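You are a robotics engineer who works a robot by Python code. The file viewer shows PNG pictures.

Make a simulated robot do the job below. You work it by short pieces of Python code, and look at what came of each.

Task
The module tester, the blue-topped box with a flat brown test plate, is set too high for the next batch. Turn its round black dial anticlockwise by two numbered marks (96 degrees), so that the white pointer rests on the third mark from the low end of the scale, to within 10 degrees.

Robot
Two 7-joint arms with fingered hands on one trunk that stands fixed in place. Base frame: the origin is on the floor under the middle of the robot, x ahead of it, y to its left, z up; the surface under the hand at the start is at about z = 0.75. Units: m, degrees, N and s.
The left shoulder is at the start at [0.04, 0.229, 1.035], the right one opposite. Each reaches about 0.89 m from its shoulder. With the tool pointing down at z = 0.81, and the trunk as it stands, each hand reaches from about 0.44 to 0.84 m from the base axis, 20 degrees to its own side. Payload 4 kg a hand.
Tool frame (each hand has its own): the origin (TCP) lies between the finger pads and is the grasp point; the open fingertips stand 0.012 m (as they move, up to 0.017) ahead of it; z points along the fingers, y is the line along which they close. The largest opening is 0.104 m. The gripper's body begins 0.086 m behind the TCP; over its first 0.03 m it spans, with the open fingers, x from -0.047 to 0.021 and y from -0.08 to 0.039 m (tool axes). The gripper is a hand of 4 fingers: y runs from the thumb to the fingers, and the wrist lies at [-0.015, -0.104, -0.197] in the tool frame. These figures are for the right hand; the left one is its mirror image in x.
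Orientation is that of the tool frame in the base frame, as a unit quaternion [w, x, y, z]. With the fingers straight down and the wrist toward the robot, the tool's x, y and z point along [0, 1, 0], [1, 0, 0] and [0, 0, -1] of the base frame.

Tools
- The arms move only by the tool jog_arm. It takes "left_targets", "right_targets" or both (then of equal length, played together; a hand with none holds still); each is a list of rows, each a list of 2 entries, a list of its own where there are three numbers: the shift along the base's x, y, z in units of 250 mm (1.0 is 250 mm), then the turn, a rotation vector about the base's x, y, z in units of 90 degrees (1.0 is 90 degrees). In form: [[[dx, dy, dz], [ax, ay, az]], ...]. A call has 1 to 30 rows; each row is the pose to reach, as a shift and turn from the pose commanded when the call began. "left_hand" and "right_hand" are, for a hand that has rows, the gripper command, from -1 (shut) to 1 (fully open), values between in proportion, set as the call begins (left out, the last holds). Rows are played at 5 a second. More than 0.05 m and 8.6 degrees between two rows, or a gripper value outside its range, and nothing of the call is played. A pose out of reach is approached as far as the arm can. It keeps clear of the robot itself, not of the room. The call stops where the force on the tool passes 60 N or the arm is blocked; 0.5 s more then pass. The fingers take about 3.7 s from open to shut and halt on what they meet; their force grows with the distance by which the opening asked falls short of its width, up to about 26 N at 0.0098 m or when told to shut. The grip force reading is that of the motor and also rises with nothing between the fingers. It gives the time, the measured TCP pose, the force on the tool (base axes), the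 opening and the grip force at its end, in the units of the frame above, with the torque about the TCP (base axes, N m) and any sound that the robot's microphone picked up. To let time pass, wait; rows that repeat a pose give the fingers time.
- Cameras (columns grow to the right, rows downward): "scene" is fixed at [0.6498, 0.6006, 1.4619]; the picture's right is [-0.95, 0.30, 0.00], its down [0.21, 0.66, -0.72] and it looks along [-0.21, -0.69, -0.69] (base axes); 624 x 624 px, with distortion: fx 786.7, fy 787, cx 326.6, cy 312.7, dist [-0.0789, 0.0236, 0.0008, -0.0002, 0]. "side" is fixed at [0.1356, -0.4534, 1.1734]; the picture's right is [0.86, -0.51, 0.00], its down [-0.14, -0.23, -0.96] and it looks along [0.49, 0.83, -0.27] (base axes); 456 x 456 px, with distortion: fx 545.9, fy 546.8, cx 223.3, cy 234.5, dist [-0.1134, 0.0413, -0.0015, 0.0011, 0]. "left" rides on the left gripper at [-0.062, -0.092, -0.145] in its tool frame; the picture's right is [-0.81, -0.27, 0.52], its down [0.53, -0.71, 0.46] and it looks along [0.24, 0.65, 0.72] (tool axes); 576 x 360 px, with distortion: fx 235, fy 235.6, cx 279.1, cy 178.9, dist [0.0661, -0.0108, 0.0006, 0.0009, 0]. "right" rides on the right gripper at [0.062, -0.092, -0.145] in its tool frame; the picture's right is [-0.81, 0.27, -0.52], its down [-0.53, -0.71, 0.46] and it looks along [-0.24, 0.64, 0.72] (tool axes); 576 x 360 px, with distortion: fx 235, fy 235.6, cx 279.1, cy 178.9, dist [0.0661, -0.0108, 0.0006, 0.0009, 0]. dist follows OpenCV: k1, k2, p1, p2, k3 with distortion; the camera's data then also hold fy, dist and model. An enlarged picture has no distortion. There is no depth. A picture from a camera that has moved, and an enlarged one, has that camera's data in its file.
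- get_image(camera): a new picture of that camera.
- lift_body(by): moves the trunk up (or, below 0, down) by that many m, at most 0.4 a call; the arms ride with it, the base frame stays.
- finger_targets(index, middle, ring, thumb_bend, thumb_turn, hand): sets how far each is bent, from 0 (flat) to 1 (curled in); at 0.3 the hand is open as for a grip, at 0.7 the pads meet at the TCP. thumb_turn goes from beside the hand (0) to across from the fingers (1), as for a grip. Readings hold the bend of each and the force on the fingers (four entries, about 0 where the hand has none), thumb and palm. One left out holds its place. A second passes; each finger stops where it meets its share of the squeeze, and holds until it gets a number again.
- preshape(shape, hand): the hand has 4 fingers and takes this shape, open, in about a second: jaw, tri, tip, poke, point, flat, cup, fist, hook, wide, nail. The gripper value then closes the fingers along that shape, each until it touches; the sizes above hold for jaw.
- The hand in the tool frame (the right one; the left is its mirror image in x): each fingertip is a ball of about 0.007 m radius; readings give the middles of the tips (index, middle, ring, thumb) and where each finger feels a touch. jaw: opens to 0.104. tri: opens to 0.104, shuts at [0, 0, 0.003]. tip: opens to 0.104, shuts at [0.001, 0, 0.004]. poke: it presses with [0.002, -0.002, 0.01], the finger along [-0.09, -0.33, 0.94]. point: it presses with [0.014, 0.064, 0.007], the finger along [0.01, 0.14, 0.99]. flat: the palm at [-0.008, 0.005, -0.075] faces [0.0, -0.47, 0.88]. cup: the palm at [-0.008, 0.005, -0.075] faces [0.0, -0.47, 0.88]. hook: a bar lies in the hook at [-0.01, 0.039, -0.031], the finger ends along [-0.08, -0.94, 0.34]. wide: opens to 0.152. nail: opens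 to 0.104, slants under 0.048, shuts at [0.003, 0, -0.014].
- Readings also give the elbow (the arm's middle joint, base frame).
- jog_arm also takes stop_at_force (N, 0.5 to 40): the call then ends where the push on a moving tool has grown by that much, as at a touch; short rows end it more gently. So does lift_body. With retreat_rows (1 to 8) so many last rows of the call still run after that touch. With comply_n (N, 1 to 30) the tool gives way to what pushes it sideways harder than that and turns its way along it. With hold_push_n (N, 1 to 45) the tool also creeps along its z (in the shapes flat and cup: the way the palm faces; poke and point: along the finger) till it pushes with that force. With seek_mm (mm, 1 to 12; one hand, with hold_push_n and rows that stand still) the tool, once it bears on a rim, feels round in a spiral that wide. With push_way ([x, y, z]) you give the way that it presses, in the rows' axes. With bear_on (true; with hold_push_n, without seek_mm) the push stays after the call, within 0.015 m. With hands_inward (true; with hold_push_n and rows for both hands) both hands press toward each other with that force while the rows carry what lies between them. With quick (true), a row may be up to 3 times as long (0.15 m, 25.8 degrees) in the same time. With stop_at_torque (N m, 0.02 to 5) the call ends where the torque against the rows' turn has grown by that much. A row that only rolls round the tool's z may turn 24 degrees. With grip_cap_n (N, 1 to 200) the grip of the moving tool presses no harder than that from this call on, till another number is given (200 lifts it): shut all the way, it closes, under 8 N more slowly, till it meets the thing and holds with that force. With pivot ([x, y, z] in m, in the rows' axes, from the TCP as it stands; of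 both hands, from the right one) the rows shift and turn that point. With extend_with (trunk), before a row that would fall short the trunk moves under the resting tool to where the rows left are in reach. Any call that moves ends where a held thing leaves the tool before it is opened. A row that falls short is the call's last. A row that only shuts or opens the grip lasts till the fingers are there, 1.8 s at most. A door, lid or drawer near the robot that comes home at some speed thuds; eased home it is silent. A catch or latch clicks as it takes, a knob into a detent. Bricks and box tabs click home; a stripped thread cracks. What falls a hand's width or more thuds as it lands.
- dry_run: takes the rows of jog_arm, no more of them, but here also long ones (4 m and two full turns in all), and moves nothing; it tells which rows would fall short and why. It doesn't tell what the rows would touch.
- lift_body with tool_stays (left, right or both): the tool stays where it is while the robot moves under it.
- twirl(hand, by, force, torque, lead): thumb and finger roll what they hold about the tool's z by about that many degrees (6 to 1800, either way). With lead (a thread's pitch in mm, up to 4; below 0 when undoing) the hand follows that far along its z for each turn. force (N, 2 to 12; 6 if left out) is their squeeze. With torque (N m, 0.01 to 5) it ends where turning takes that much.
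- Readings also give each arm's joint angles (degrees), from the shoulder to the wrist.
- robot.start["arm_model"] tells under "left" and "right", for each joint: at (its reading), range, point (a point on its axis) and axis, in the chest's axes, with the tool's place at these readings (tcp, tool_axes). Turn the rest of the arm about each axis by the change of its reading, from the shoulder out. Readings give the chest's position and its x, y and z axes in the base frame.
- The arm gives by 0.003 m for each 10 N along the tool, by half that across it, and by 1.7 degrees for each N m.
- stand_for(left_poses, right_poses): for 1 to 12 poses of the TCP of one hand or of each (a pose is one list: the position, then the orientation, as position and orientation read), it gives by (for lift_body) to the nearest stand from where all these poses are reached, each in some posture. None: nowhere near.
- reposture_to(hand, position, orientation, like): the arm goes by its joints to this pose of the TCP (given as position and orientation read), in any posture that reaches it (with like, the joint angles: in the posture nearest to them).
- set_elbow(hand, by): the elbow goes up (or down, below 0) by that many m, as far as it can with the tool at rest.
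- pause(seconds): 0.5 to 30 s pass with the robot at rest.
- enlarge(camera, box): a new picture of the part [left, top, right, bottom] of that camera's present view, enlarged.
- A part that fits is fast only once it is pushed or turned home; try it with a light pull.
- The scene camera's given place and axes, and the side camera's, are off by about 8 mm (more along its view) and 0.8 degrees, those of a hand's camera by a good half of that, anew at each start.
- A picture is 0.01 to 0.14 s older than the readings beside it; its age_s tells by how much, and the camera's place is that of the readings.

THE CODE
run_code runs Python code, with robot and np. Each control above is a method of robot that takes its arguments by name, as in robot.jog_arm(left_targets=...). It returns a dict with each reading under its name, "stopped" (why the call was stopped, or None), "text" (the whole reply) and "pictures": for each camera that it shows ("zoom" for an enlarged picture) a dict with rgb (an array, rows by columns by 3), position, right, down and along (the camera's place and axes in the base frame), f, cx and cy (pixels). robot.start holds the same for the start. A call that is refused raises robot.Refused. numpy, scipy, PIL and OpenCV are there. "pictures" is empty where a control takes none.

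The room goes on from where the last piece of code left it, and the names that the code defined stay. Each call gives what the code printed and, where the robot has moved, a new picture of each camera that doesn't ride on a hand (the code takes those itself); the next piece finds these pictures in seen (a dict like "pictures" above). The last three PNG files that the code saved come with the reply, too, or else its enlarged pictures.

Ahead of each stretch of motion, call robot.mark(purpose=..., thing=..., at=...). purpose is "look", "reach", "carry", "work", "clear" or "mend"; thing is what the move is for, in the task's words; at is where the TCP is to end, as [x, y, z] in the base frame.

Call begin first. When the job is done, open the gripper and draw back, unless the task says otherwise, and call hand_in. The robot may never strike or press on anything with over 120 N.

Request:
begin()

```text
The code runs in /workdir/runs/start0.
t: 0.0
left_position: [0.4918, 0.3504, 1.0848]
left_orientation: [0.0, 0.707, 0.707, 0.0]
left_wrist_force: [-0.2, 0.5, 0.1]
left_moment: [0.0, 0.01, 0.0]
left_gripper_width: 0.1039
left_grasp_force: 0.1
left_shape: jaw
left_bend: [0.3, 0.3, 0.3, 0.3, 0.97]
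left_finger forces: [0.0, 0.1, 0.0, 0.0, 0.0, 0.1]
left_fingertips: [[-0.0062, 0.0584, 0.003], [0.0112, 0.0587, 0.0039], [0.0277, 0.0602, 0.0009], [-0.0003, -0.0589, 0.0019]]
left_joint angles: [81.3, 55.5, -28.0, 108.3, 71.3, -116.2, 34.6]
left_elbow: [0.2501, 0.5079, 1.0288]
right_position: [0.6184, -0.0979, 1.0129]
right_orientation: [0.001, 0.707, 0.707, -0.001]
right_wrist_force: [-0.3, -0.2, 0.1]
right_moment: [-0.01, -0.01, 0.0]
right_gripper_width: 0.1036
right_grasp_force: 0.0
right_shape: jaw
right_bend: [0.3, 0.3, 0.3, 0.3, 0.97]
right_finger forces: [0.1, 0.0, 0.1, 0.0, 0.0, 0.0]
right_fingertips: [[0.0057, 0.0578, 0.0031], [-0.0111, 0.059, 0.0043], [-0.0282, 0.0589, -0.0002], [0.0003, -0.0584, 0.0022]]
right_joint angles: [83.5, 19.8, -47.9, 91.1, 46.6, -108.5, 47.9]
right_elbow: [0.3735, -0.3244, 1.0176]
trunk travel left (down, up): [-0.24, 0.267]
chest position: [0.0147, 0.0002, 1.0351]
chest axes: [[0.9999, -0.0002, -0.0137], [0.0002, 1.0, 0.0], [0.0137, 0.0, 0.9999]]
at 0 s; pictures: scene, side
```

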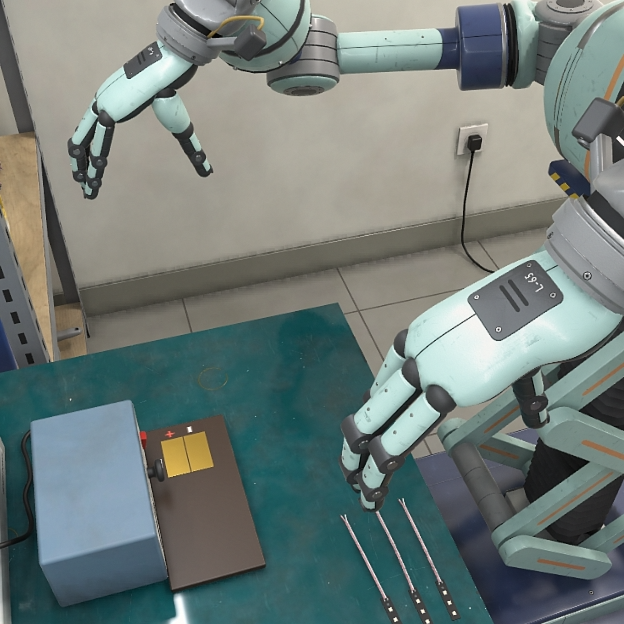

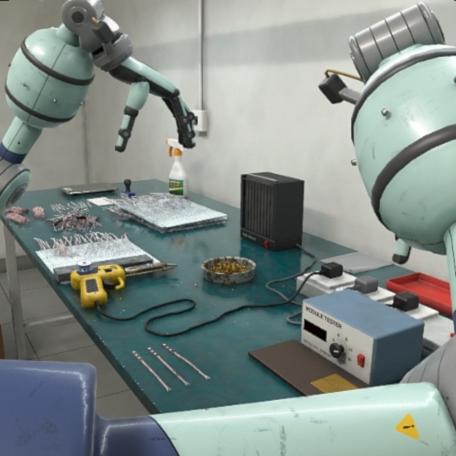

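```python
from PIL import Image
import cv2
def save(p,name): Image.fromarray(np.asarray(p['rgb']).astype(np.uint8)).save(name)
def info(p): return {k:(np.round(v,4).tolist() if not isinstance(v,str) else v) for k,v in p.items() if k!='rgb'}
z1=robot.enlarge(camera='side',box=[295,305,385,395])['pictures']['zoom']; save(z1,'z1.png'); print(info(z1), z1['rgb'].shape)
z2=robot.enlarge(camera='scene',box=[100,410,220,530])['pictures']['zoom']; save(z2,'z2.png'); print(info(z2))
r0=robot.get_image(camera='right')['pictures']['right']; save(r0,'r0.png'); print(info(r0))
print(robot.start['arm_model'])
```

```text
{'position': [0.1356, -0.4534, 1.1734], 'right': [0.861, -0.5085, 0.0], 'down': [-0.1373, -0.2324, -0.9629], 'along': [0.4897, 0.8291, -0.2699], 'f': 2680.6, 'cx': -353.4, 'cy': -347.2, 'age_s': 0.041} (456, 456, 3)
{'position': [0.6498, 0.6006, 1.4619], 'right': [-0.9549, 0.2969, 0.0], 'down': [0.2053, 0.6605, -0.7222], 'along': [-0.2144, -0.6896, -0.6917], 'f': 4011.2, 'cx': 1168.6, 'cy': -496.7, 'age_s': 0.023}
{'position': [0.5266, -0.034, 1.1569], 'right': [0.2751, -0.8095, 0.5186], 'down': [-0.7133, -0.5336, -0.4546], 'along': [0.6447, -0.2449, -0.7242], 'f': 235.0, 'cx': 279.1, 'cy': 178.9, 'fy': 235.6, 'dist': [0.0661, -0.0108, 0.0006, 0.0009, 0.0], 'model': 'radial', 'age_s': 0.04}
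{'left': {'at': [81.26, 55.53, -28.02, 108.32, 71.27, -116.16, 34.61], 'range': [[-66.0, 170.0], [-23.0, 147.0], [-147.0, 147.0], [2.0, 144.0], [-164.0, 164.0], [-115.0, 115.0], [-172.0, 172.0]], 'point': [[0.0259, 0.1579, 0.0007], [0.0259, 0.2289, 0.0007], [0.0838, 0.3141, -0.0074], [0.2344, 0.5048, -0.0013], [0.2861, 0.4744, 0.0854], [0.3512, 0.3647, 0.2579], [0.3855, 0.3648, 0.2148]], 'axis': [[0.0, -1.0, 0.0], [0.1384, 0.0, 0.9904], [-0.5605, -0.8244, 0.0783], [0.6558, -0.4997, -0.5659], [-0.3039, 0.5115, -0.8038], [-0.4439, -0.8225, -0.3556], [-0.6226, -0.0023, 0.7825]], 'slides': [False, False, False, False, False, False, False], 'tcp': [0.4609, 0.3502, 0.0634], 'tool_axes': [[-0.0007, 1.0, 0.0024], [0.9997, 0.0007, 0.0263], [0.0263, 0.0024, -0.9997]]}, 'right': {'at': [83.48, 19.77, -47.88, 91.09, 46.58, -108.55, 47.9], 'range': [[-66.0, 170.0], [-23.0, 147.0], [-147.0, 147.0], [2.0, 144.0], [-164.0, 164.0], [-115.0, 115.0], [-172.0, 172.0]], 'point': [[0.0259, -0.1579, 0.0007], [0.0259, -0.2289, 0.0007], [0.1226, -0.2639, -0.009], [0.3581, -0.3242, -0.0122], [0.4169, -0.263, 0.0503], [0.481, -0.1119, 0.1884], [0.5153, -0.112, 0.1454]], 'axis': [[0.0, -1.0, 0.0], [-0.1, 0.0, -0.995], [0.9363, -0.3382, -0.0941], [-0.1515, -0.6312, 0.7607], [0.2989, 0.7043, 0.6439], [0.5802, -0.6698, 0.4634], [0.6233, -0.0012, -0.782]], 'slides': [False, False, False, False, False, False, False], 'tcp': [0.5908, -0.0972, -0.0059], 'tool_axes': [[0.0002, 1.0, -0.0014], [0.9996, -0.0001, 0.0271], [0.0271, -0.0014, -0.9996]]}}
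at 0 s; pictures: z1.png, z2.png, r0.png
```

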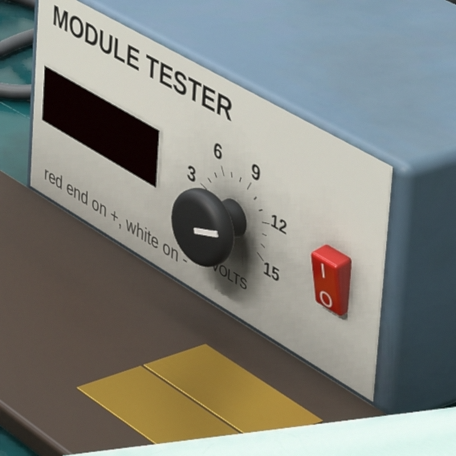

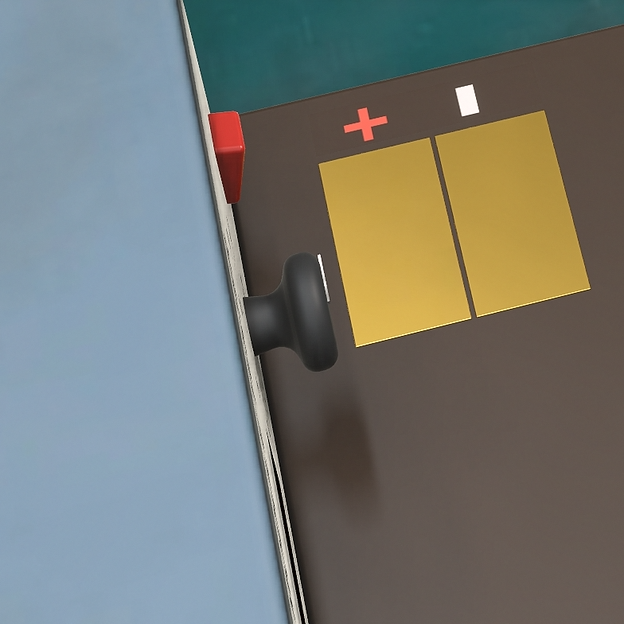

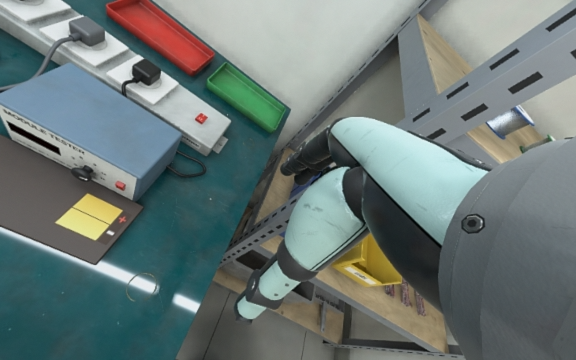

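```python
z3=robot.enlarge(camera='right',box=[40,130,150,240])['pictures']['zoom']; save(z3,'z3.png'); print(info(z3), z3['rgb'].shape)
l0=robot.get_image(camera='left')['pictures']['left']; save(l0,'l0.png'); print(info(l0))
z4=robot.enlarge(camera='side',box=[240,275,430,425])['pictures']['zoom']; save(z4,'z4.png'); print(info(z4), z4['rgb'].shape)
```

```text
{'position': [0.5266, -0.034, 1.1569], 'right': [0.2751, -0.8095, 0.5186], 'down': [-0.7133, -0.5336, -0.4546], 'along': [0.6447, -0.2449, -0.7242], 'f': 783.4, 'cx': 878.1, 'cy': 159.6, 'age_s': 0.04} (358, 576, 3)
{'position': [0.3998, 0.287, 1.2308], 'right': [-0.2743, -0.8096, -0.519], 'down': [-0.7145, 0.5328, -0.4535], 'along': [0.6436, 0.2464, -0.7246], 'f': 235.0, 'cx': 279.1, 'cy': 178.9, 'fy': 235.6, 'dist': [0.0661, -0.0108, 0.0006, 0.0009, 0.0], 'model': 'radial', 'age_s': 0.043}
{'position': [0.1356, -0.4534, 1.1734], 'right': [0.861, -0.5085, 0.0], 'down': [-0.1373, -0.2324, -0.9629], 'along': [0.4897, 0.8291, -0.2699], 'f': 1270.2, 'cx': -39.0, 'cy': -47.3, 'age_s': 0.041} (456, 456, 3)
at 0 s; pictures: z3.png, l0.png, z4.png
```

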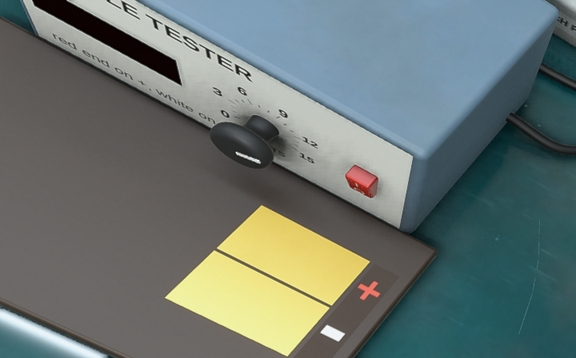

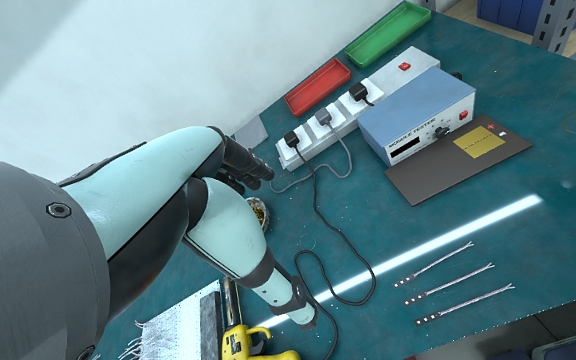

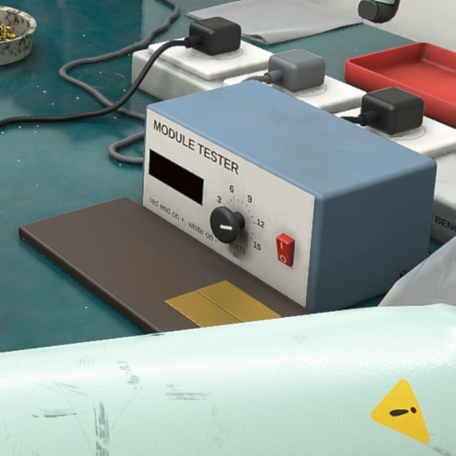

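```python
z5=robot.enlarge(camera='left',box=[400,90,510,170])['pictures']['zoom']; save(z5,'z5.png'); print(info(z5), z5['rgb'].shape)
z6=robot.enlarge(camera='scene',box=[20,380,280,620])['pictures']['zoom']; save(z6,'z6.png'); print(info(z6), z6['rgb'].shape)
z7=robot.enlarge(camera='right',box=[60,150,115,195])['pictures']['zoom']; save(z7,'z7.png'); print(info(z7), z7['rgb'].shape)
```

```text
{'position': [0.3998, 0.287, 1.2308], 'right': [-0.2743, -0.8096, -0.519], 'down': [-0.7145, 0.5328, -0.4535], 'along': [0.6436, 0.2464, -0.7246], 'f': 1079.0, 'cx': -486.7, 'cy': 397.6, 'age_s': 0.043} (358, 576, 3)
{'position': [0.6498, 0.6006, 1.4619], 'right': [-0.9549, 0.2969, 0.0], 'down': [0.2053, 0.6605, -0.7222], 'along': [-0.2144, -0.6896, -0.6917], 'f': 1840.5, 'cx': 733.1, 'cy': -134.0, 'age_s': 0.023} (624, 624, 3)
{'position': [0.5266, -0.034, 1.1569], 'right': [0.2751, -0.8095, 0.5186], 'down': [-0.7133, -0.5336, -0.4546], 'along': [0.6447, -0.2449, -0.7242], 'f': 1928.9, 'cx': 1804.9, 'cy': 230.7, 'age_s': 0.04} (358, 576, 3)
at 0 s; pictures: z5.png, z6.png, z7.png
```

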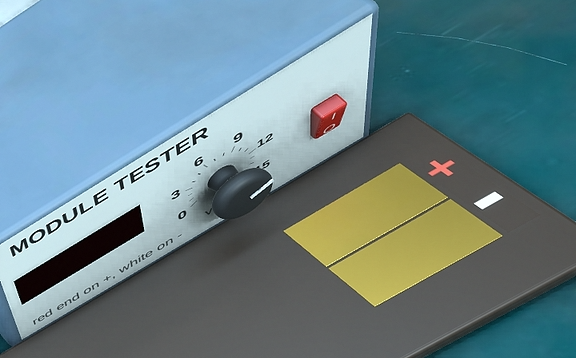

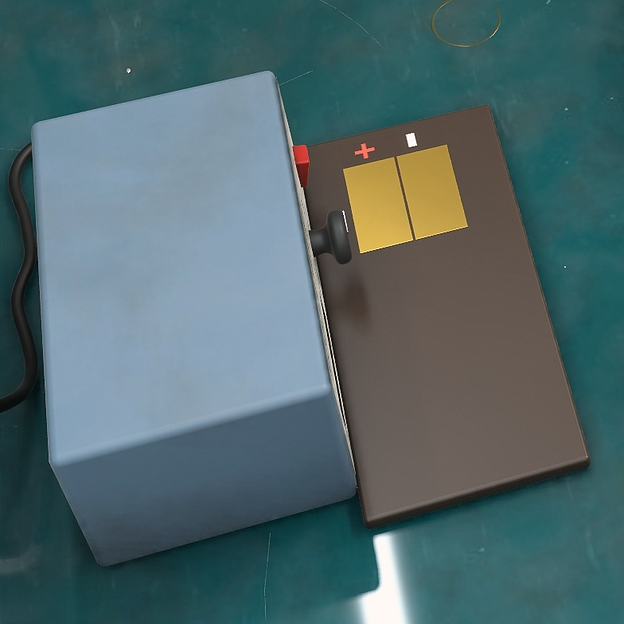

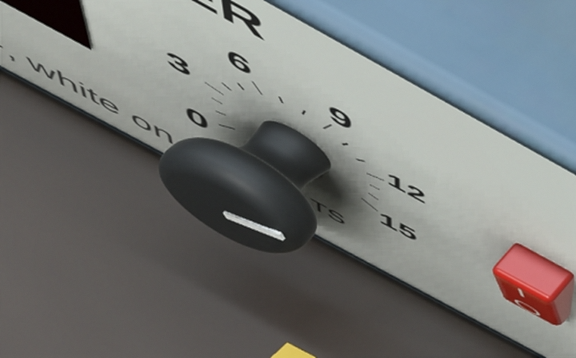

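```python
from scipy.optimize import least_squares
from scipy.spatial.transform import Rotation as Rot
np.set_printoptions(precision=4,suppress=True,linewidth=150)
P={'z1':(z1,'side'),'z2':(z2,'scene'),'z3':(z3,'right'),'z4':(z4,'side'),'z5':(z5,'left'),'z6':(z6,'scene'),'z7':(z7,'right')}
obs={
'A':{'z2':(319,164),'z3':(369,262),'z5':(401,163),'z1':(322,420)},
'B':{'z2':(356,347),'z3':(262,205.5),'z5':(283.5,230.5),'z1':(206,344.5)},
'C':{'z2':(545,110.5),'z3':(289,356),'z5':(503,236)},
'D':{'z2':(590.5,289),'z3':(165,297),'z5':(375,306),'z1':(77,387)},
'pin':{'z2':(328,301),'z7':(225,214),'z5':(251,197),'z1':(194,231)},
'pout':{'z2':(319,255),'z7':(285,238),'z5':(272,182),'z1':(218,234)},
'6':{'z1':(218,151),'z7':(239,62),'z5':(198.5,160.5)},
'9':{'z1':(256,171.5),'z7':(340,117),'z5':(238,137.5)},
'12':{'z1':(279,224),'z7':(406,188),'z5':(265.5,140)},
'3':{'z1':(191.5,173),'z7':(179,63),'z5':(175.5,194.5)},
'0':{'z7':(197,118),'z5':(182.5,214.5)},
'15':{'z1':(271.5,271),'z7':(398,227)},
'dTL':{'z1':(44,66),'z5':(14,279)},
'dTR':{'z1':(159,130),'z5':(140,205),'z3':(177,61)},
'dBR':{'z1':(156,186),'z5':(144,232),'z7':(93,49)},
'dBL':{'z1':(43,120),'z5':(22,305)},
'plFL':{'z6':(590,460),'z4':(19,228)},
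'plBR':{'z3':(437,250),'z5':(408,113)},
}
def camR(p): return np.array([p['right'],p['down'],p['along']],float)
def proj(p,X,d=np.zeros(6)):
    c=camR(p)@(np.asarray(X)-np.array(p['position']))
    c=Rot.from_rotvec(d[3:]).apply(c-d[:3])
    return np.array([p['f']*c[0]/c[2]+p['cx'],p['f']*c[1]/c[2]+p['cy']])
def ray(p,uv,d=np.zeros(6)):
    v=np.array([(uv[0]-p['cx'])/p['f'],(uv[1]-p['cy'])/p['f'],1.])
    v=Rot.from_rotvec(d[3:]).inv().apply(v)
    R=camR(p); v=R.T@v
    return np.array(p['position'])+R.T@d[:3], v/np.linalg.norm(v)
def tri(rays):
    A=sum(np.eye(3)-np.outer(v,v) for o,v in rays); b=sum((np.eye(3)-np.outer(v,v))@o for o,v in rays)
    return np.linalg.solve(A,b)
cams=['side','scene','right','left']
def BA(obs):
    names=list(obs)
    X0=np.array([tri([ray(P[k][0],uv) for k,uv in obs[n].items()]) for n in names])
    def res(x):
        D=x[:24].reshape(4,6); X=x[24:].reshape(-1,3); r=[]
        for n,Xi in zip(names,X):
            for k,uv in obs[n].items():
                r+=list((proj(P[k][0],Xi,D[cams.index(P[k][1])])-uv)/1.0)
        for i,c in enumerate(cams):
            s=1 if i<2 else 0.55
            r+=list(D[i,:3]/(np.array([0.005,0.005,0.008])*s))+list(D[i,3:]/(np.radians(0.5)*s))
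        return np.array(r)
    s=least_squares(res,np.r_[np.zeros(24),X0.ravel()],loss='soft_l1',x_scale=0.01)
    cov=np.linalg.inv(s.jac.T@s.jac); sd=np.sqrt(np.diag(cov))[24:].reshape(-1,3)
    D=dict(zip(cams,s.x[:24].reshape(4,6))); X=dict(zip(names,s.x[24:].reshape(-1,3)))
    for n,x0,e in zip(names,X0,sd): print(n,X[n],x0,e,[np.round(proj(P[k][0],X[n],D[P[k][1]])-uv,1).tolist() for k,uv in obs[n].items()])
    for c in cams: print(c,D[c][:3],np.degrees(D[c][3:]))
    return D,X
D,X=BA(obs)
```

```text
A [0.6608 0.0429 0.7514] [0.6629 0.0414 0.7491] [0.0035 0.0026 0.0052] [[0.6, -0.5], [0.3, -0.8], [-1.0, 0.4], [0.2, 0.3]]
B [0.661  0.0926 0.7512] [0.663  0.0913 0.7491] [0.0035 0.0025 0.0052] [[-0.2, 0.1], [0.2, -0.2], [0.5, 0.4], [-0.2, -0.1]]
C [0.6111 0.0424 0.7506] [0.6144 0.0407 0.751 ] [0.0033 0.0025 0.0053] [[-0.3, -0.1], [-0.3, 0.1], [0.1, 0.2]]
D [0.6109 0.0929 0.7515] [0.6128 0.0914 0.7495] [0.0032 0.0025 0.0052] [[0.4, -0.2], [0.2, -0.0], [-0.4, 0.7], [0.6, -0.1]]
pin [0.664  0.104  0.7842] [0.666  0.1027 0.782 ] [0.0035 0.0024 0.0049] [[0.5, 0.5], [0.3, 0.2], [0.2, 0.3], [0.5, -1.9]]
pout [0.6642 0.0941 0.7868] [0.6662 0.0931 0.7846] [0.0035 0.0024 0.0049] [[-0.9, 0.2], [-0.6, -0.1], [2.4, -2.7], [-0.2, 0.6]]
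6 [0.6807 0.1137 0.8023] [0.6818 0.1144 0.7984] [0.0036 0.0024 0.0048] [[-0.3, -0.4], [0.3, -0.0], [0.1, 0.9]]
9 [0.6808 0.0969 0.8024] [0.6818 0.0975 0.7984] [0.0036 0.0024 0.0048] [[-0.4, 0.1], [0.1, 0.0], [-0.1, -0.4]]
12 [0.6808 0.0856 0.7898] [0.6817 0.0861 0.7858] [0.0036 0.0024 0.0049] [[-0.3, -0.1], [0.1, 0.1], [-0.3, -0.0]]
3 [0.6808 0.1248 0.7899] [0.6818 0.1256 0.7858] [0.0036 0.0024 0.005 ] [[-0.1, -0.1], [0.0, 0.2], [-0.3, -0.1]]
0 [0.6806 0.123  0.7734] [0.682  0.1231 0.7715] [0.0036 0.0025 0.0051] [[-0.0, 0.0], [-0.1, -0.1]]
15 [0.6807 0.0871 0.7733] [0.6835 0.0904 0.7654] [0.0036 0.0025 0.0051] [[-0.1, 0.0], [0.1, -0.0]]
dTL [0.6803 0.198  0.7982] [0.68   0.1987 0.7945] [0.0037 0.0025 0.0051] [[0.7, -0.4], [0.2, 2.1]]
dTR [0.6803 0.1401 0.7983] [0.6812 0.141  0.7942] [0.0036 0.0024 0.0049] [[0.1, 0.4], [0.0, -0.6], [-0.6, -0.2]]
dBR [0.6805 0.1402 0.7785] [0.6814 0.1413 0.7742] [0.0036 0.0025 0.0051] [[0.1, 0.6], [-0.0, -1.4], [-0.3, -0.1]]
dBL [0.6807 0.1981 0.778 ] [0.6802 0.199  0.7739] [0.0037 0.0026 0.0052] [[-0.3, 0.2], [-0.1, -0.5]]
plFL [0.5858 0.2222 0.7495] [0.5871 0.2182 0.7472] [0.0031 0.0027 0.0053] [[-0.2, -0.0], [-0.3, 0.1]]
plBR [0.6811 0.0233 0.749 ] [0.6824 0.0231 0.7476] [0.0037 0.0026 0.0055] [[-0.0, 0.2], [-0.1, -0.1]]
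side [ 0.0017 -0.0013  0.0037] [-0.1515 -0.0822  0.1989]
scene [ 0.0005  0.0055 -0.0044] [-0.212  -0.5358  0.2283]
right [ 0.0003  0.0006 -0.0014] [-0.0525  0.0478  0.0546]
left [ 0.0008 -0.0003 -0.0009] [-0.1077  0.0892 -0.1554]
at 0 s; pictures: none, as the robot has not moved
```

```python
def q2R(q): return Rot.from_quat([q[1],q[2],q[3],q[0]])
def R2q(R): q=R.as_quat(); return [float(q[3]),float(q[0]),float(q[1]),float(q[2])]
def onplane(k,uv,ax,val):
    o,v=ray(P[k][0],uv,D[P[k][1]]); return o+v*(val-o[ax])/v[ax]
print('box top front R',onplane('z1',(393,165),0,0.6807),'bottom',onplane('z1',(374,401),0,0.6807))
print('switch',onplane('z1',(351,260),0,0.6807),onplane('z1',(328,244),0,0.6807),onplane('z1',(346,312),0,0.6807))
for uv in [(301,252),(320,370),(286,312),(332,308),(245,297),(255,355),(283,287),(300,350)]:
    o,v=ray(z2,uv,D['scene']); c=np.array([0,0.105,0.7836]); t=((c-o)[1:]@v[1:])/(v[1:]@v[1:]); p=o+t*v
    print(uv,'x',round(p[0],4),'r',round(np.linalg.norm((p-c)[1:]),4))
S=robot.start
print([k for k in S])
sc=S['pictures']['scene']
for uv in [(338,303),(490,620),(345,516),(402,500)]:
    o,v=ray(sc,uv,D['scene']); print(uv,o+v*(0.745-o[2])/v[2])
def toolR(a,phi):
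    a=np.radians(a)
    z=np.array([np.cos(a),0,-np.sin(a)]); y=np.array([0,1.,0]); x=np.cross(y,z)
    return Rot.from_rotvec([-np.radians(phi),0,0])*Rot.from_matrix(np.c_[x,y,z])
p0=np.array(S['right_position']); R0=q2R(S['right_orientation'])
for a,phi in [(15,25),(20,20),(10,30)]:
    Rt=toolR(a,phi); rv=(Rt*R0.inv()).as_rotvec()
    print(a,phi,np.degrees(rv),Rt.as_matrix().T)
    rows=[[((np.array([0.60,0.10,0.82])-p0)/0.25).tolist(),(np.degrees(rv)/90).tolist()],[((np.array([0.666,0.105,0.784])-p0)/0.25).tolist(),(np.degrees(rv)/90).tolist()]]
    print(robot.dry_run(right_targets=rows)['text'])
```

```text
box top front R [0.6807 0.0427 0.8278] bottom [0.6807 0.0422 0.752 ]
switch [0.6807 0.0556 0.7917] [0.6807 0.0651 0.7926] [0.6807 0.0559 0.7746]
(301, 252) x 0.6673 r 0.012
(320, 370) x 0.6684 r 0.0118
(286, 312) x 0.6726 r 0.0011
(332, 308) x 0.6636 r 0.0003
(245, 297) x 0.6798 r 0.0059
(255, 355) x 0.6802 r 0.0058
(283, 287) x 0.6722 r 0.0061
(300, 350) x 0.6714 r 0.0069
['stopped', 'text', 't', 'left_position', 'left_orientation', 'left_wrist_force', 'left_moment', 'left_gripper_width', 'left_grasp_force', 'left_shape', 'left_bend', 'left_finger forces', 'left_fingertips', 'left_joint angles', 'left_elbow', 'right_position', 'right_orientation', 'right_wrist_force', 'right_moment', 'right_gripper_width', 'right_grasp_force', 'right_shape', 'right_bend', 'right_finger forces', 'right_fingertips', 'right_joint angles', 'right_elbow', 'trunk travel left (down, up)', 'chest position', 'chest axes', 'pictures', 'arm_model']
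(338, 303) [ 0.3983 -0.1224  0.745 ]
(490, 620) [0.3977 0.3348 0.745 ]
(345, 516) [0.4924 0.189  0.745 ]
(402, 500) [0.4287 0.1885 0.745 ]
15 25 [-76.4646 -42.1067  90.6325] [[-0.2588 -0.4082 -0.8754]
 [-0.      0.9063 -0.4226]
 [ 0.9659 -0.1094 -0.2346]]
every row is in reach
right fingertips at the last pose, as now bent (base frame): [[0.666, 0.155, 0.754], [0.671, 0.163, 0.768], [0.672, 0.17, 0.784], [0.666, 0.052, 0.808]]
20 20 [-69.1627 -41.2696  88.8308] [[-0.342  -0.3214 -0.883 ]
 [ 0.      0.9397 -0.342 ]
 [ 0.9397 -0.117  -0.3214]]
every row is in reach
right fingertips at the last pose, as now bent (base frame): [[0.665, 0.158, 0.758], [0.672, 0.164, 0.772], [0.674, 0.17, 0.789], [0.666, 0.05, 0.804]]
10 30 [-83.6239 -43.0552  92.6741] [[-0.1736 -0.4924 -0.8529]
 [ 0.      0.866  -0.5   ]
 [ 0.9848 -0.0868 -0.1504]]
every row is in reach
right fingertips at the last pose, as now bent (base frame): [[0.666, 0.152, 0.749], [0.67, 0.162, 0.763], [0.669, 0.17, 0.778], [0.667, 0.054, 0.813]]
at 0 s; pictures: scene, side
```

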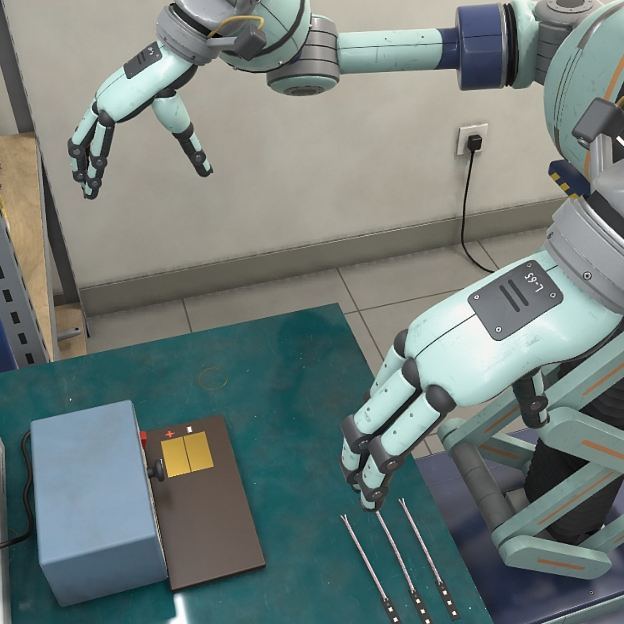

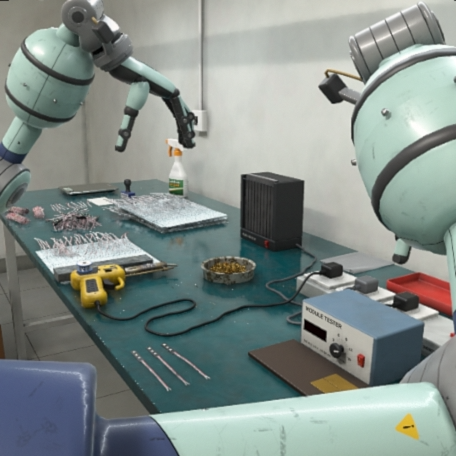

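```python
AM=S['arm_model']['right']
Cp=np.array(S['chest position']); CR=np.array(S['chest axes']).T
def fk(q,Cp=Cp,CR=CR):
    R=np.eye(3); t=np.zeros(3); pts=[]
    for i in range(7):
        p=np.array(AM['point'][i]); a=np.array(AM['axis'][i]); a=a/np.linalg.norm(a)
        pts.append(Cp+CR@(R@p+t))
        Ri=Rot.from_rotvec(a*np.radians(q[i]-AM['at'][i])).as_matrix()
        t=R@(p-Ri@p)+t; R=R@Ri
    return Cp+CR@(R@np.array(AM['tcp'])+t), CR@R@np.array(AM['tool_axes']).T, np.array(pts)
q0=np.array(S['right_joint angles']); print(fk(q0))
def ik(q,p,R):
    def r(x):
        pp,RR,_=fk(x); return np.r_[(pp-p)*1000,np.degrees((Rot.from_matrix(RR)*R.inv()).as_rotvec())*5,(x-q)*0.02]
    rg=np.array(AM['range']); s=least_squares(r,np.clip(q,rg[:,0]+.01,rg[:,1]-.01),bounds=(rg[:,0],rg[:,1])); return s.x,np.linalg.norm(s.fun[:6])
Rt=toolR(16,24); pk=np.array([0.6645,0.105,0.7845]); pa=pk-Rt.apply([0,0,0.06])+[0,0,0.015]
rv=(Rt*R0.inv()).as_rotvec(); q=q0.copy()
for s in list(np.linspace(0,1,11))+[2]:
    R=Rot.from_rotvec(rv*min(s,1))*R0; p=p0+(pa-p0)*s if s<=1 else pk
    q,e=ik(q,p,R); pts=fk(q)[2]
    print(round(s,1),np.round(q),round(e,2),'elbow',pts[3],'wrist',pts[5],'cam',p+R.apply([0.062,-0.092,-0.145]))
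zz=robot.enlarge(camera='scene',box=[50,0,350,220])['pictures']['zoom']; save(zz,'h.png'); print(info(zz))
```

```text
(array([ 0.6054, -0.0972,  1.0213]), array([[ 0.0001,  0.9999,  0.0141],
       [ 1.    , -0.    , -0.0012],
       [-0.0012,  0.0141, -0.9999]]), array([[ 0.0406, -0.1577,  1.0354],
       [ 0.0406, -0.2287,  1.0354],
       [ 0.1371, -0.2638,  1.0245],
       [ 0.3725, -0.3242,  1.0181],
       [ 0.4322, -0.263 ,  1.0798],
       [ 0.4982, -0.1119,  1.217 ],
       [ 0.5319, -0.112 ,  1.1735]]))
0.0 [  83.   19.  -49.   88.   46. -107.   46.] 0.0 elbow [ 0.3735 -0.3206  1.017 ] wrist [ 0.5139 -0.1123  1.2101] cam [ 0.5264 -0.0355  1.1577]
0.1 [  82.   19.  -53.   92.   43. -103.   40.] 0.0 elbow [ 0.3741 -0.3164  1.0097] wrist [ 0.5002 -0.0834  1.1835] cam [ 0.5052 -0.0127  1.1221]
0.2 [ 82.  18. -58.  95.  40. -99.  34.] 0.0 elbow [ 0.3746 -0.3122  1.003 ] wrist [ 0.486  -0.0575  1.1552] cam [0.4853 0.0049 1.0851]
0.3 [ 81.  18. -63.  97.  37. -94.  28.] 0.0 elbow [ 0.375  -0.3079  0.997 ] wrist [ 0.4719 -0.0349  1.1254] cam [0.4676 0.0174 1.0476]
0.4 [ 81.  17. -69. 100.  34. -90.  22.] 0.0 elbow [ 0.3754 -0.3034  0.9916] wrist [ 0.4586 -0.0156  1.0947] cam [0.4529 0.0253 1.0104]
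0.5 [ 80.  17. -74. 101.  30. -85.  15.] 0.0 elbow [ 0.3757 -0.2987  0.9868] wrist [0.4467 0.0004 1.0636] cam [0.4418 0.029  0.9744]
0.6 [ 80.  16. -79. 102.  26. -80.   9.] 0.0 elbow [ 0.3762 -0.2937  0.9829] wrist [0.4366 0.0134 1.0326] cam [0.4349 0.0295 0.9402]
0.7 [ 80.  15. -84. 102.  23. -74.   3.] 0.0 elbow [ 0.3767 -0.2881  0.98  ] wrist [0.4288 0.0237 1.0023] cam [0.4323 0.0278 0.9086]
0.8 [ 80.  14. -90. 101.  20. -68.  -4.] 0.0 elbow [ 0.3775 -0.2816  0.9784] wrist [0.4235 0.0319 0.9731] cam [0.4341 0.0248 0.8802]
0.9 [ 81.  13. -95.  99.  17. -62. -10.] 0.0 elbow [ 0.3786 -0.2738  0.9782] wrist [0.421  0.0385 0.9456] cam [0.4403 0.0217 0.8552]
1.0 [  82.   11. -100.   97.   16.  -56.  -17.] 0.0 elbow [ 0.3801 -0.2641  0.9799] wrist [0.4214 0.0443 0.9199] cam [0.4504 0.0197 0.8341]
2 [  80.    9. -101.   83.   15.  -45.  -19.] 0.0 elbow [ 0.3788 -0.2529  0.9673] wrist [0.4791 0.0375 0.8898] cam [0.508 0.013 0.804]
{'position': [0.6498, 0.6006, 1.4619], 'right': [-0.9549, 0.2969, 0.0], 'down': [0.2053, 0.6605, -0.7222], 'along': [-0.2144, -0.6896, -0.6917], 'f': 1601.8, 'cx': 575.5, 'cy': 682.0, 'age_s': 0.023}
at 0 s; pictures: h.png
```

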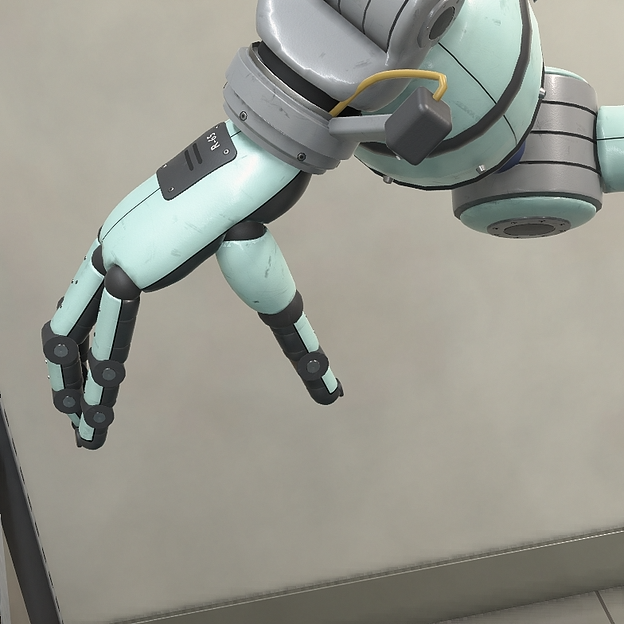

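```python
def tips(r,h='right'): return np.array(r[h+'_position'])+q2R(r[h+'_orientation']).apply(np.array(r[h+'_fingertips']))
def overlay(p,pts,d,name,rad=0.007):
    im=np.ascontiguousarray(p['rgb']).copy()
    for X_ in pts:
        uv=proj(p,X_,d); dist=(np.array(X_)-np.array(p['position']))@np.array(p['along'])
        cv2.circle(im,(int(round(uv[0])),int(round(uv[1]))),max(2,int(p['f']*rad/dist)),(255,0,0),1)
    Image.fromarray(im).save(name)
overlay(zz,tips(S),D['scene'],'h.png')
zl=robot.enlarge(camera='scene',box=[320,330,570,540])['pictures']['zoom']; overlay(zl,tips(S,'left'),D['scene'],'h2.png')
zs=robot.enlarge(camera='side',box=[100,70,210,170])['pictures']['zoom']; overlay(zs,tips(S,'left'),D['side'],'h3.png')
```

```text
at 0 s; pictures: h.png, h2.png, h3.png
```

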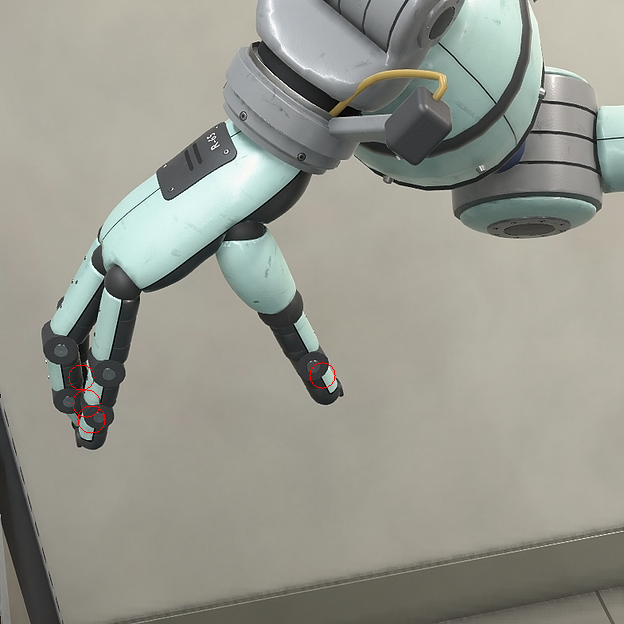

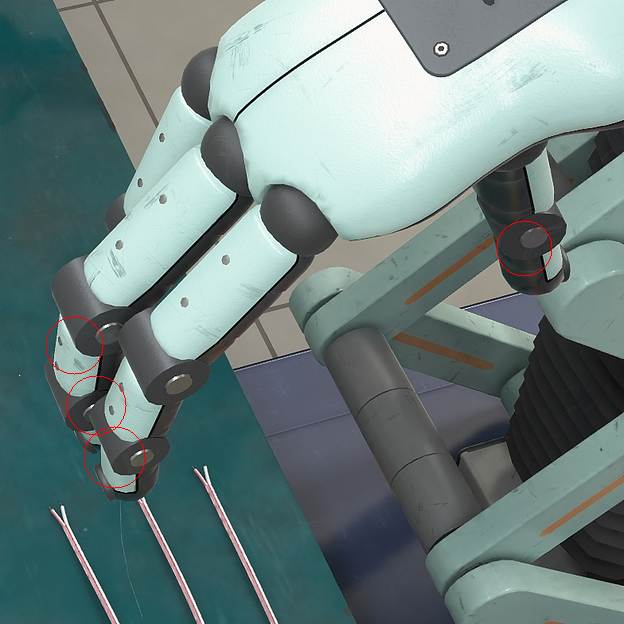

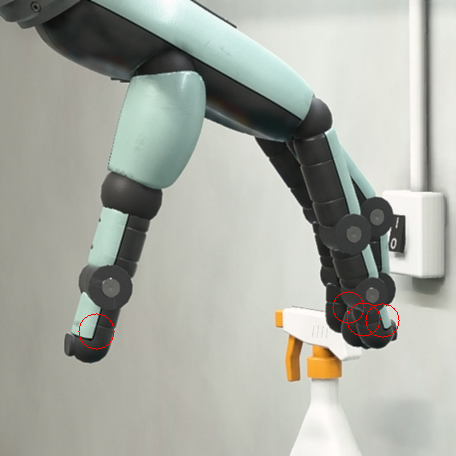

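```python
zr=robot.enlarge(camera='right',box=[190,130,370,340])['pictures']['zoom']; overlay(zr,tips(S),D['right'],'h.png')
zlh=robot.enlarge(camera='left',box=[190,130,370,340])['pictures']['zoom']; overlay(zlh,tips(S,'left'),D['left'],'h2.png')
zp=robot.enlarge(camera='scene',box=[140,540,280,610])['pictures']['zoom']; save(zp,'h3.png')
```

```text
at 0 s; pictures: h.png, h2.png, h3.png
```

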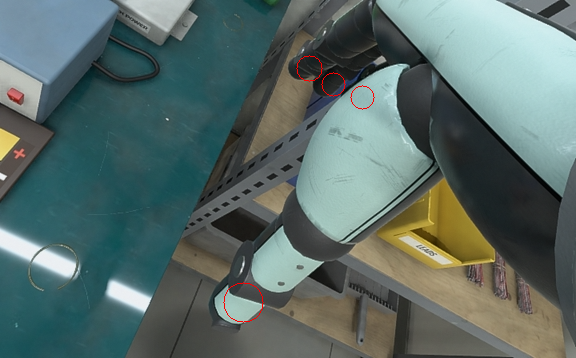

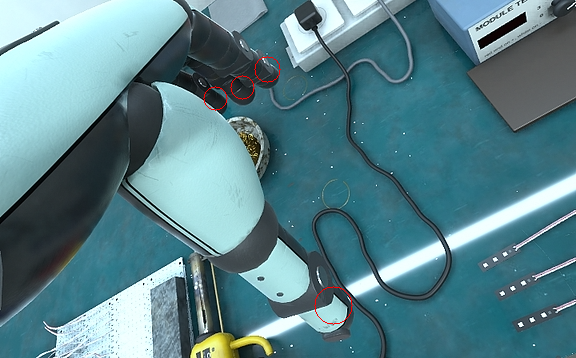

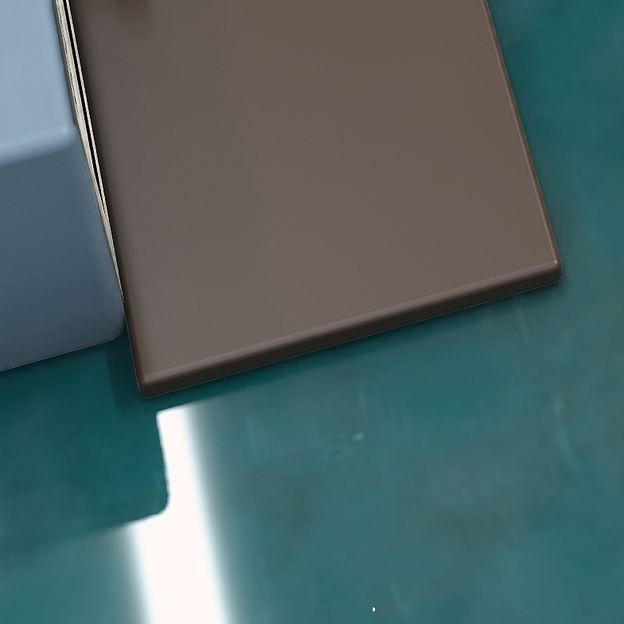

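```python
cmd={'p':p0.copy(),'R':R0}
def rows_to(p,R,step=0.03,ang=6.0,nmin=3,ease=True):
    dp=np.array(p)-cmd['p']; rv=np.degrees((R*cmd['R'].inv()).as_rotvec())
    n=int(max(nmin,np.ceil(np.linalg.norm(dp)/step),np.ceil(np.linalg.norm(rv)/ang)))
    u=np.arange(1,n+1)/n
    if ease: u=0.4*u+0.6*(3*u**2-2*u**3)
    return [[(dp*s/0.25).tolist(),(rv*s/90).tolist()] for s in u]
def go(p,R,step=0.03,ang=6.0,nmin=3,**kw):
    r=robot.jog_arm(right_targets=rows_to(p,R,step,ang,nmin),**kw)
    if r['stopped']: cmd['p']=np.array(r['right_position']); cmd['R']=q2R(r['right_orientation'])
    else: cmd['p']=np.array(p); cmd['R']=R
    return r
def show(r): print('\n'.join(l for l in r['text'].split('\n') if not l.startswith('left_')))
Rt=toolR(16,24); pa=np.array([0.612,0.105,0.812])
robot.mark(purpose='reach',thing='round black dial of the module tester',at=pa.tolist())
r=robot.preshape(shape='tip',hand='right'); print(r['right_fingertips'])
r1=go(pa,Rt,right_hand=-0.23); show(r1)
a1=robot.enlarge(camera='scene',box=[120,370,300,550])['pictures']['zoom']; overlay(a1,tips(r1),D['scene'],'h.png')
a2=robot.enlarge(camera='left',box=[410,90,540,180])['pictures']['zoom']; overlay(a2,tips(r1),D['left'],'h2.png')
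a3=robot.get_image(camera='right')['pictures']['right']; save(a3,'h3.png')
```

```text
[[0.0005, 0.0572, 0.0026], [-0.0089, -0.0034, -0.0415], [-0.0244, -0.0066, -0.0504], [0.0003, -0.0584, 0.0022]]
t: 5.7
right_position: [0.6124, 0.1045, 0.811]
right_orientation: [0.59, -0.127, 0.78, -0.165]
right_wrist_force: [-0.2, 0.1, -0.2]
right_moment: [-0.02, 0.01, 0.0]
right_gripper_width: 0.0398
right_grasp_force: 0.1
right_shape: tip
right_bend: [0.55, 0.93, 0.95, 0.55, 1.0]
right_finger forces: [0.1, 0.0, 0.0, 0.0, 0.0, 0.0]
right_fingertips: [[0.0005, 0.0273, 0.0046], [-0.0091, -0.004, -0.0466], [-0.025, -0.0075, -0.0559], [0.0006, -0.0278, 0.003]]
right_joint angles: [80.3, 12.3, -98.1, 99.4, 14.1, -57.3, -18.4]
right_elbow: [0.3745, -0.2737, 0.9721]
right joints allow a turn about the tool's z of: [130.0, -130.0]
trunk travel left (down, up): [-0.24, 0.267]
chest position: [0.0147, 0.0003, 1.0352]
chest axes: [[0.9999, -0.0001, -0.0137], [0.0001, 1.0, -0.0001], [0.0137, 0.0001, 0.9999]]
at 6 s; pictures: scene, side, h.png, h2.png, h3.png
```

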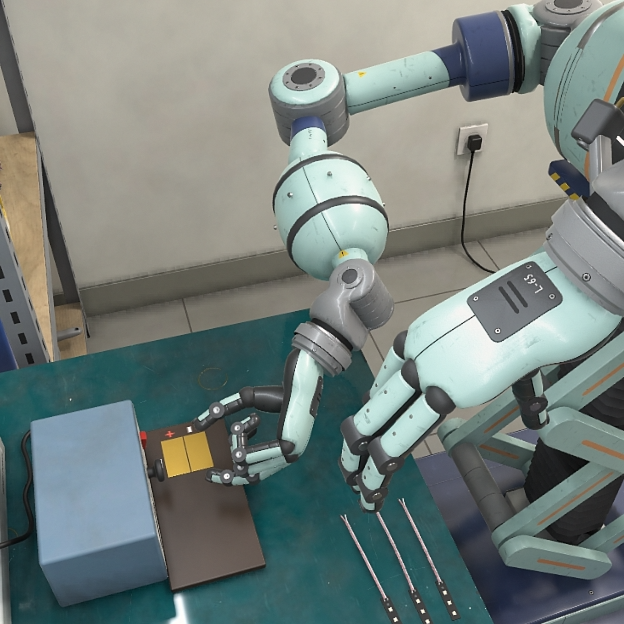

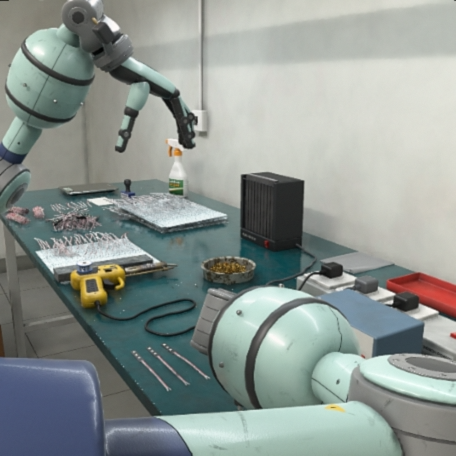

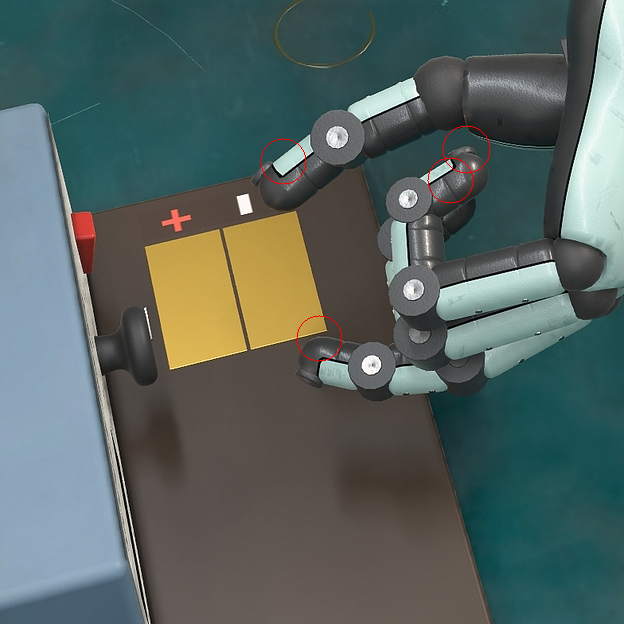

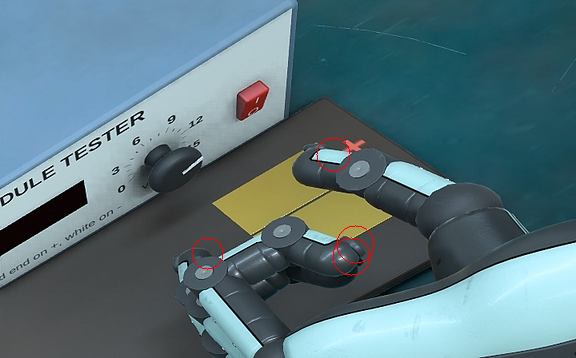

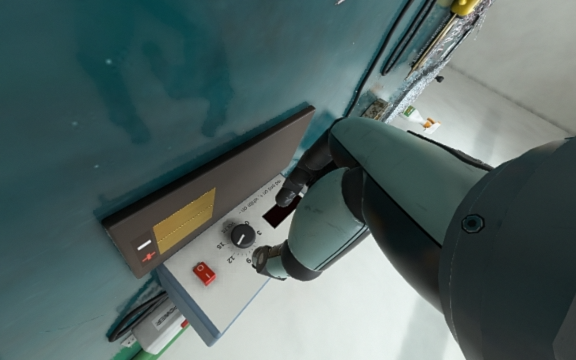

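```python
b1=robot.enlarge(camera='right',box=[205,205,280,275])['pictures']['zoom']; save(b1,'h.png'); print(info(b1))
b2=robot.enlarge(camera='right',box=[130,165,310,295])['pictures']['zoom']; overlay(b2,tips(r1)[[0,3]],np.zeros(6),'h2.png'); print(info(b2))
b3=robot.enlarge(camera='scene',box=[135,400,245,500])['pictures']['zoom']; save(b3,'h3.png'); print(info(b3))
```

```text
{'position': [0.456, 0.0138, 0.8305], 'right': [-0.2773, 0.6247, 0.7299], 'down': [0.5858, -0.4922, 0.6439], 'along': [0.7615, 0.6062, -0.2295], 'f': 1221.5, 'cx': 476.9, 'cy': -134.4, 'age_s': 0.04}
{'position': [0.456, 0.0138, 0.8305], 'right': [-0.2773, 0.6247, 0.7299], 'down': [0.5858, -0.4922, 0.6439], 'along': [0.7615, 0.6062, -0.2295], 'f': 659.6, 'cx': 449.3, 'cy': 38.7, 'age_s': 0.04}
{'position': [0.6498, 0.6006, 1.4619], 'right': [-0.9549, 0.2969, 0.0], 'down': [0.2053, 0.6605, -0.7222], 'along': [-0.2144, -0.6896, -0.6917], 'f': 4401.6, 'cx': 1081.0, 'cy': -460.8, 'age_s': 0.022}
at 6 s; pictures: h.png, h2.png, h3.png
```

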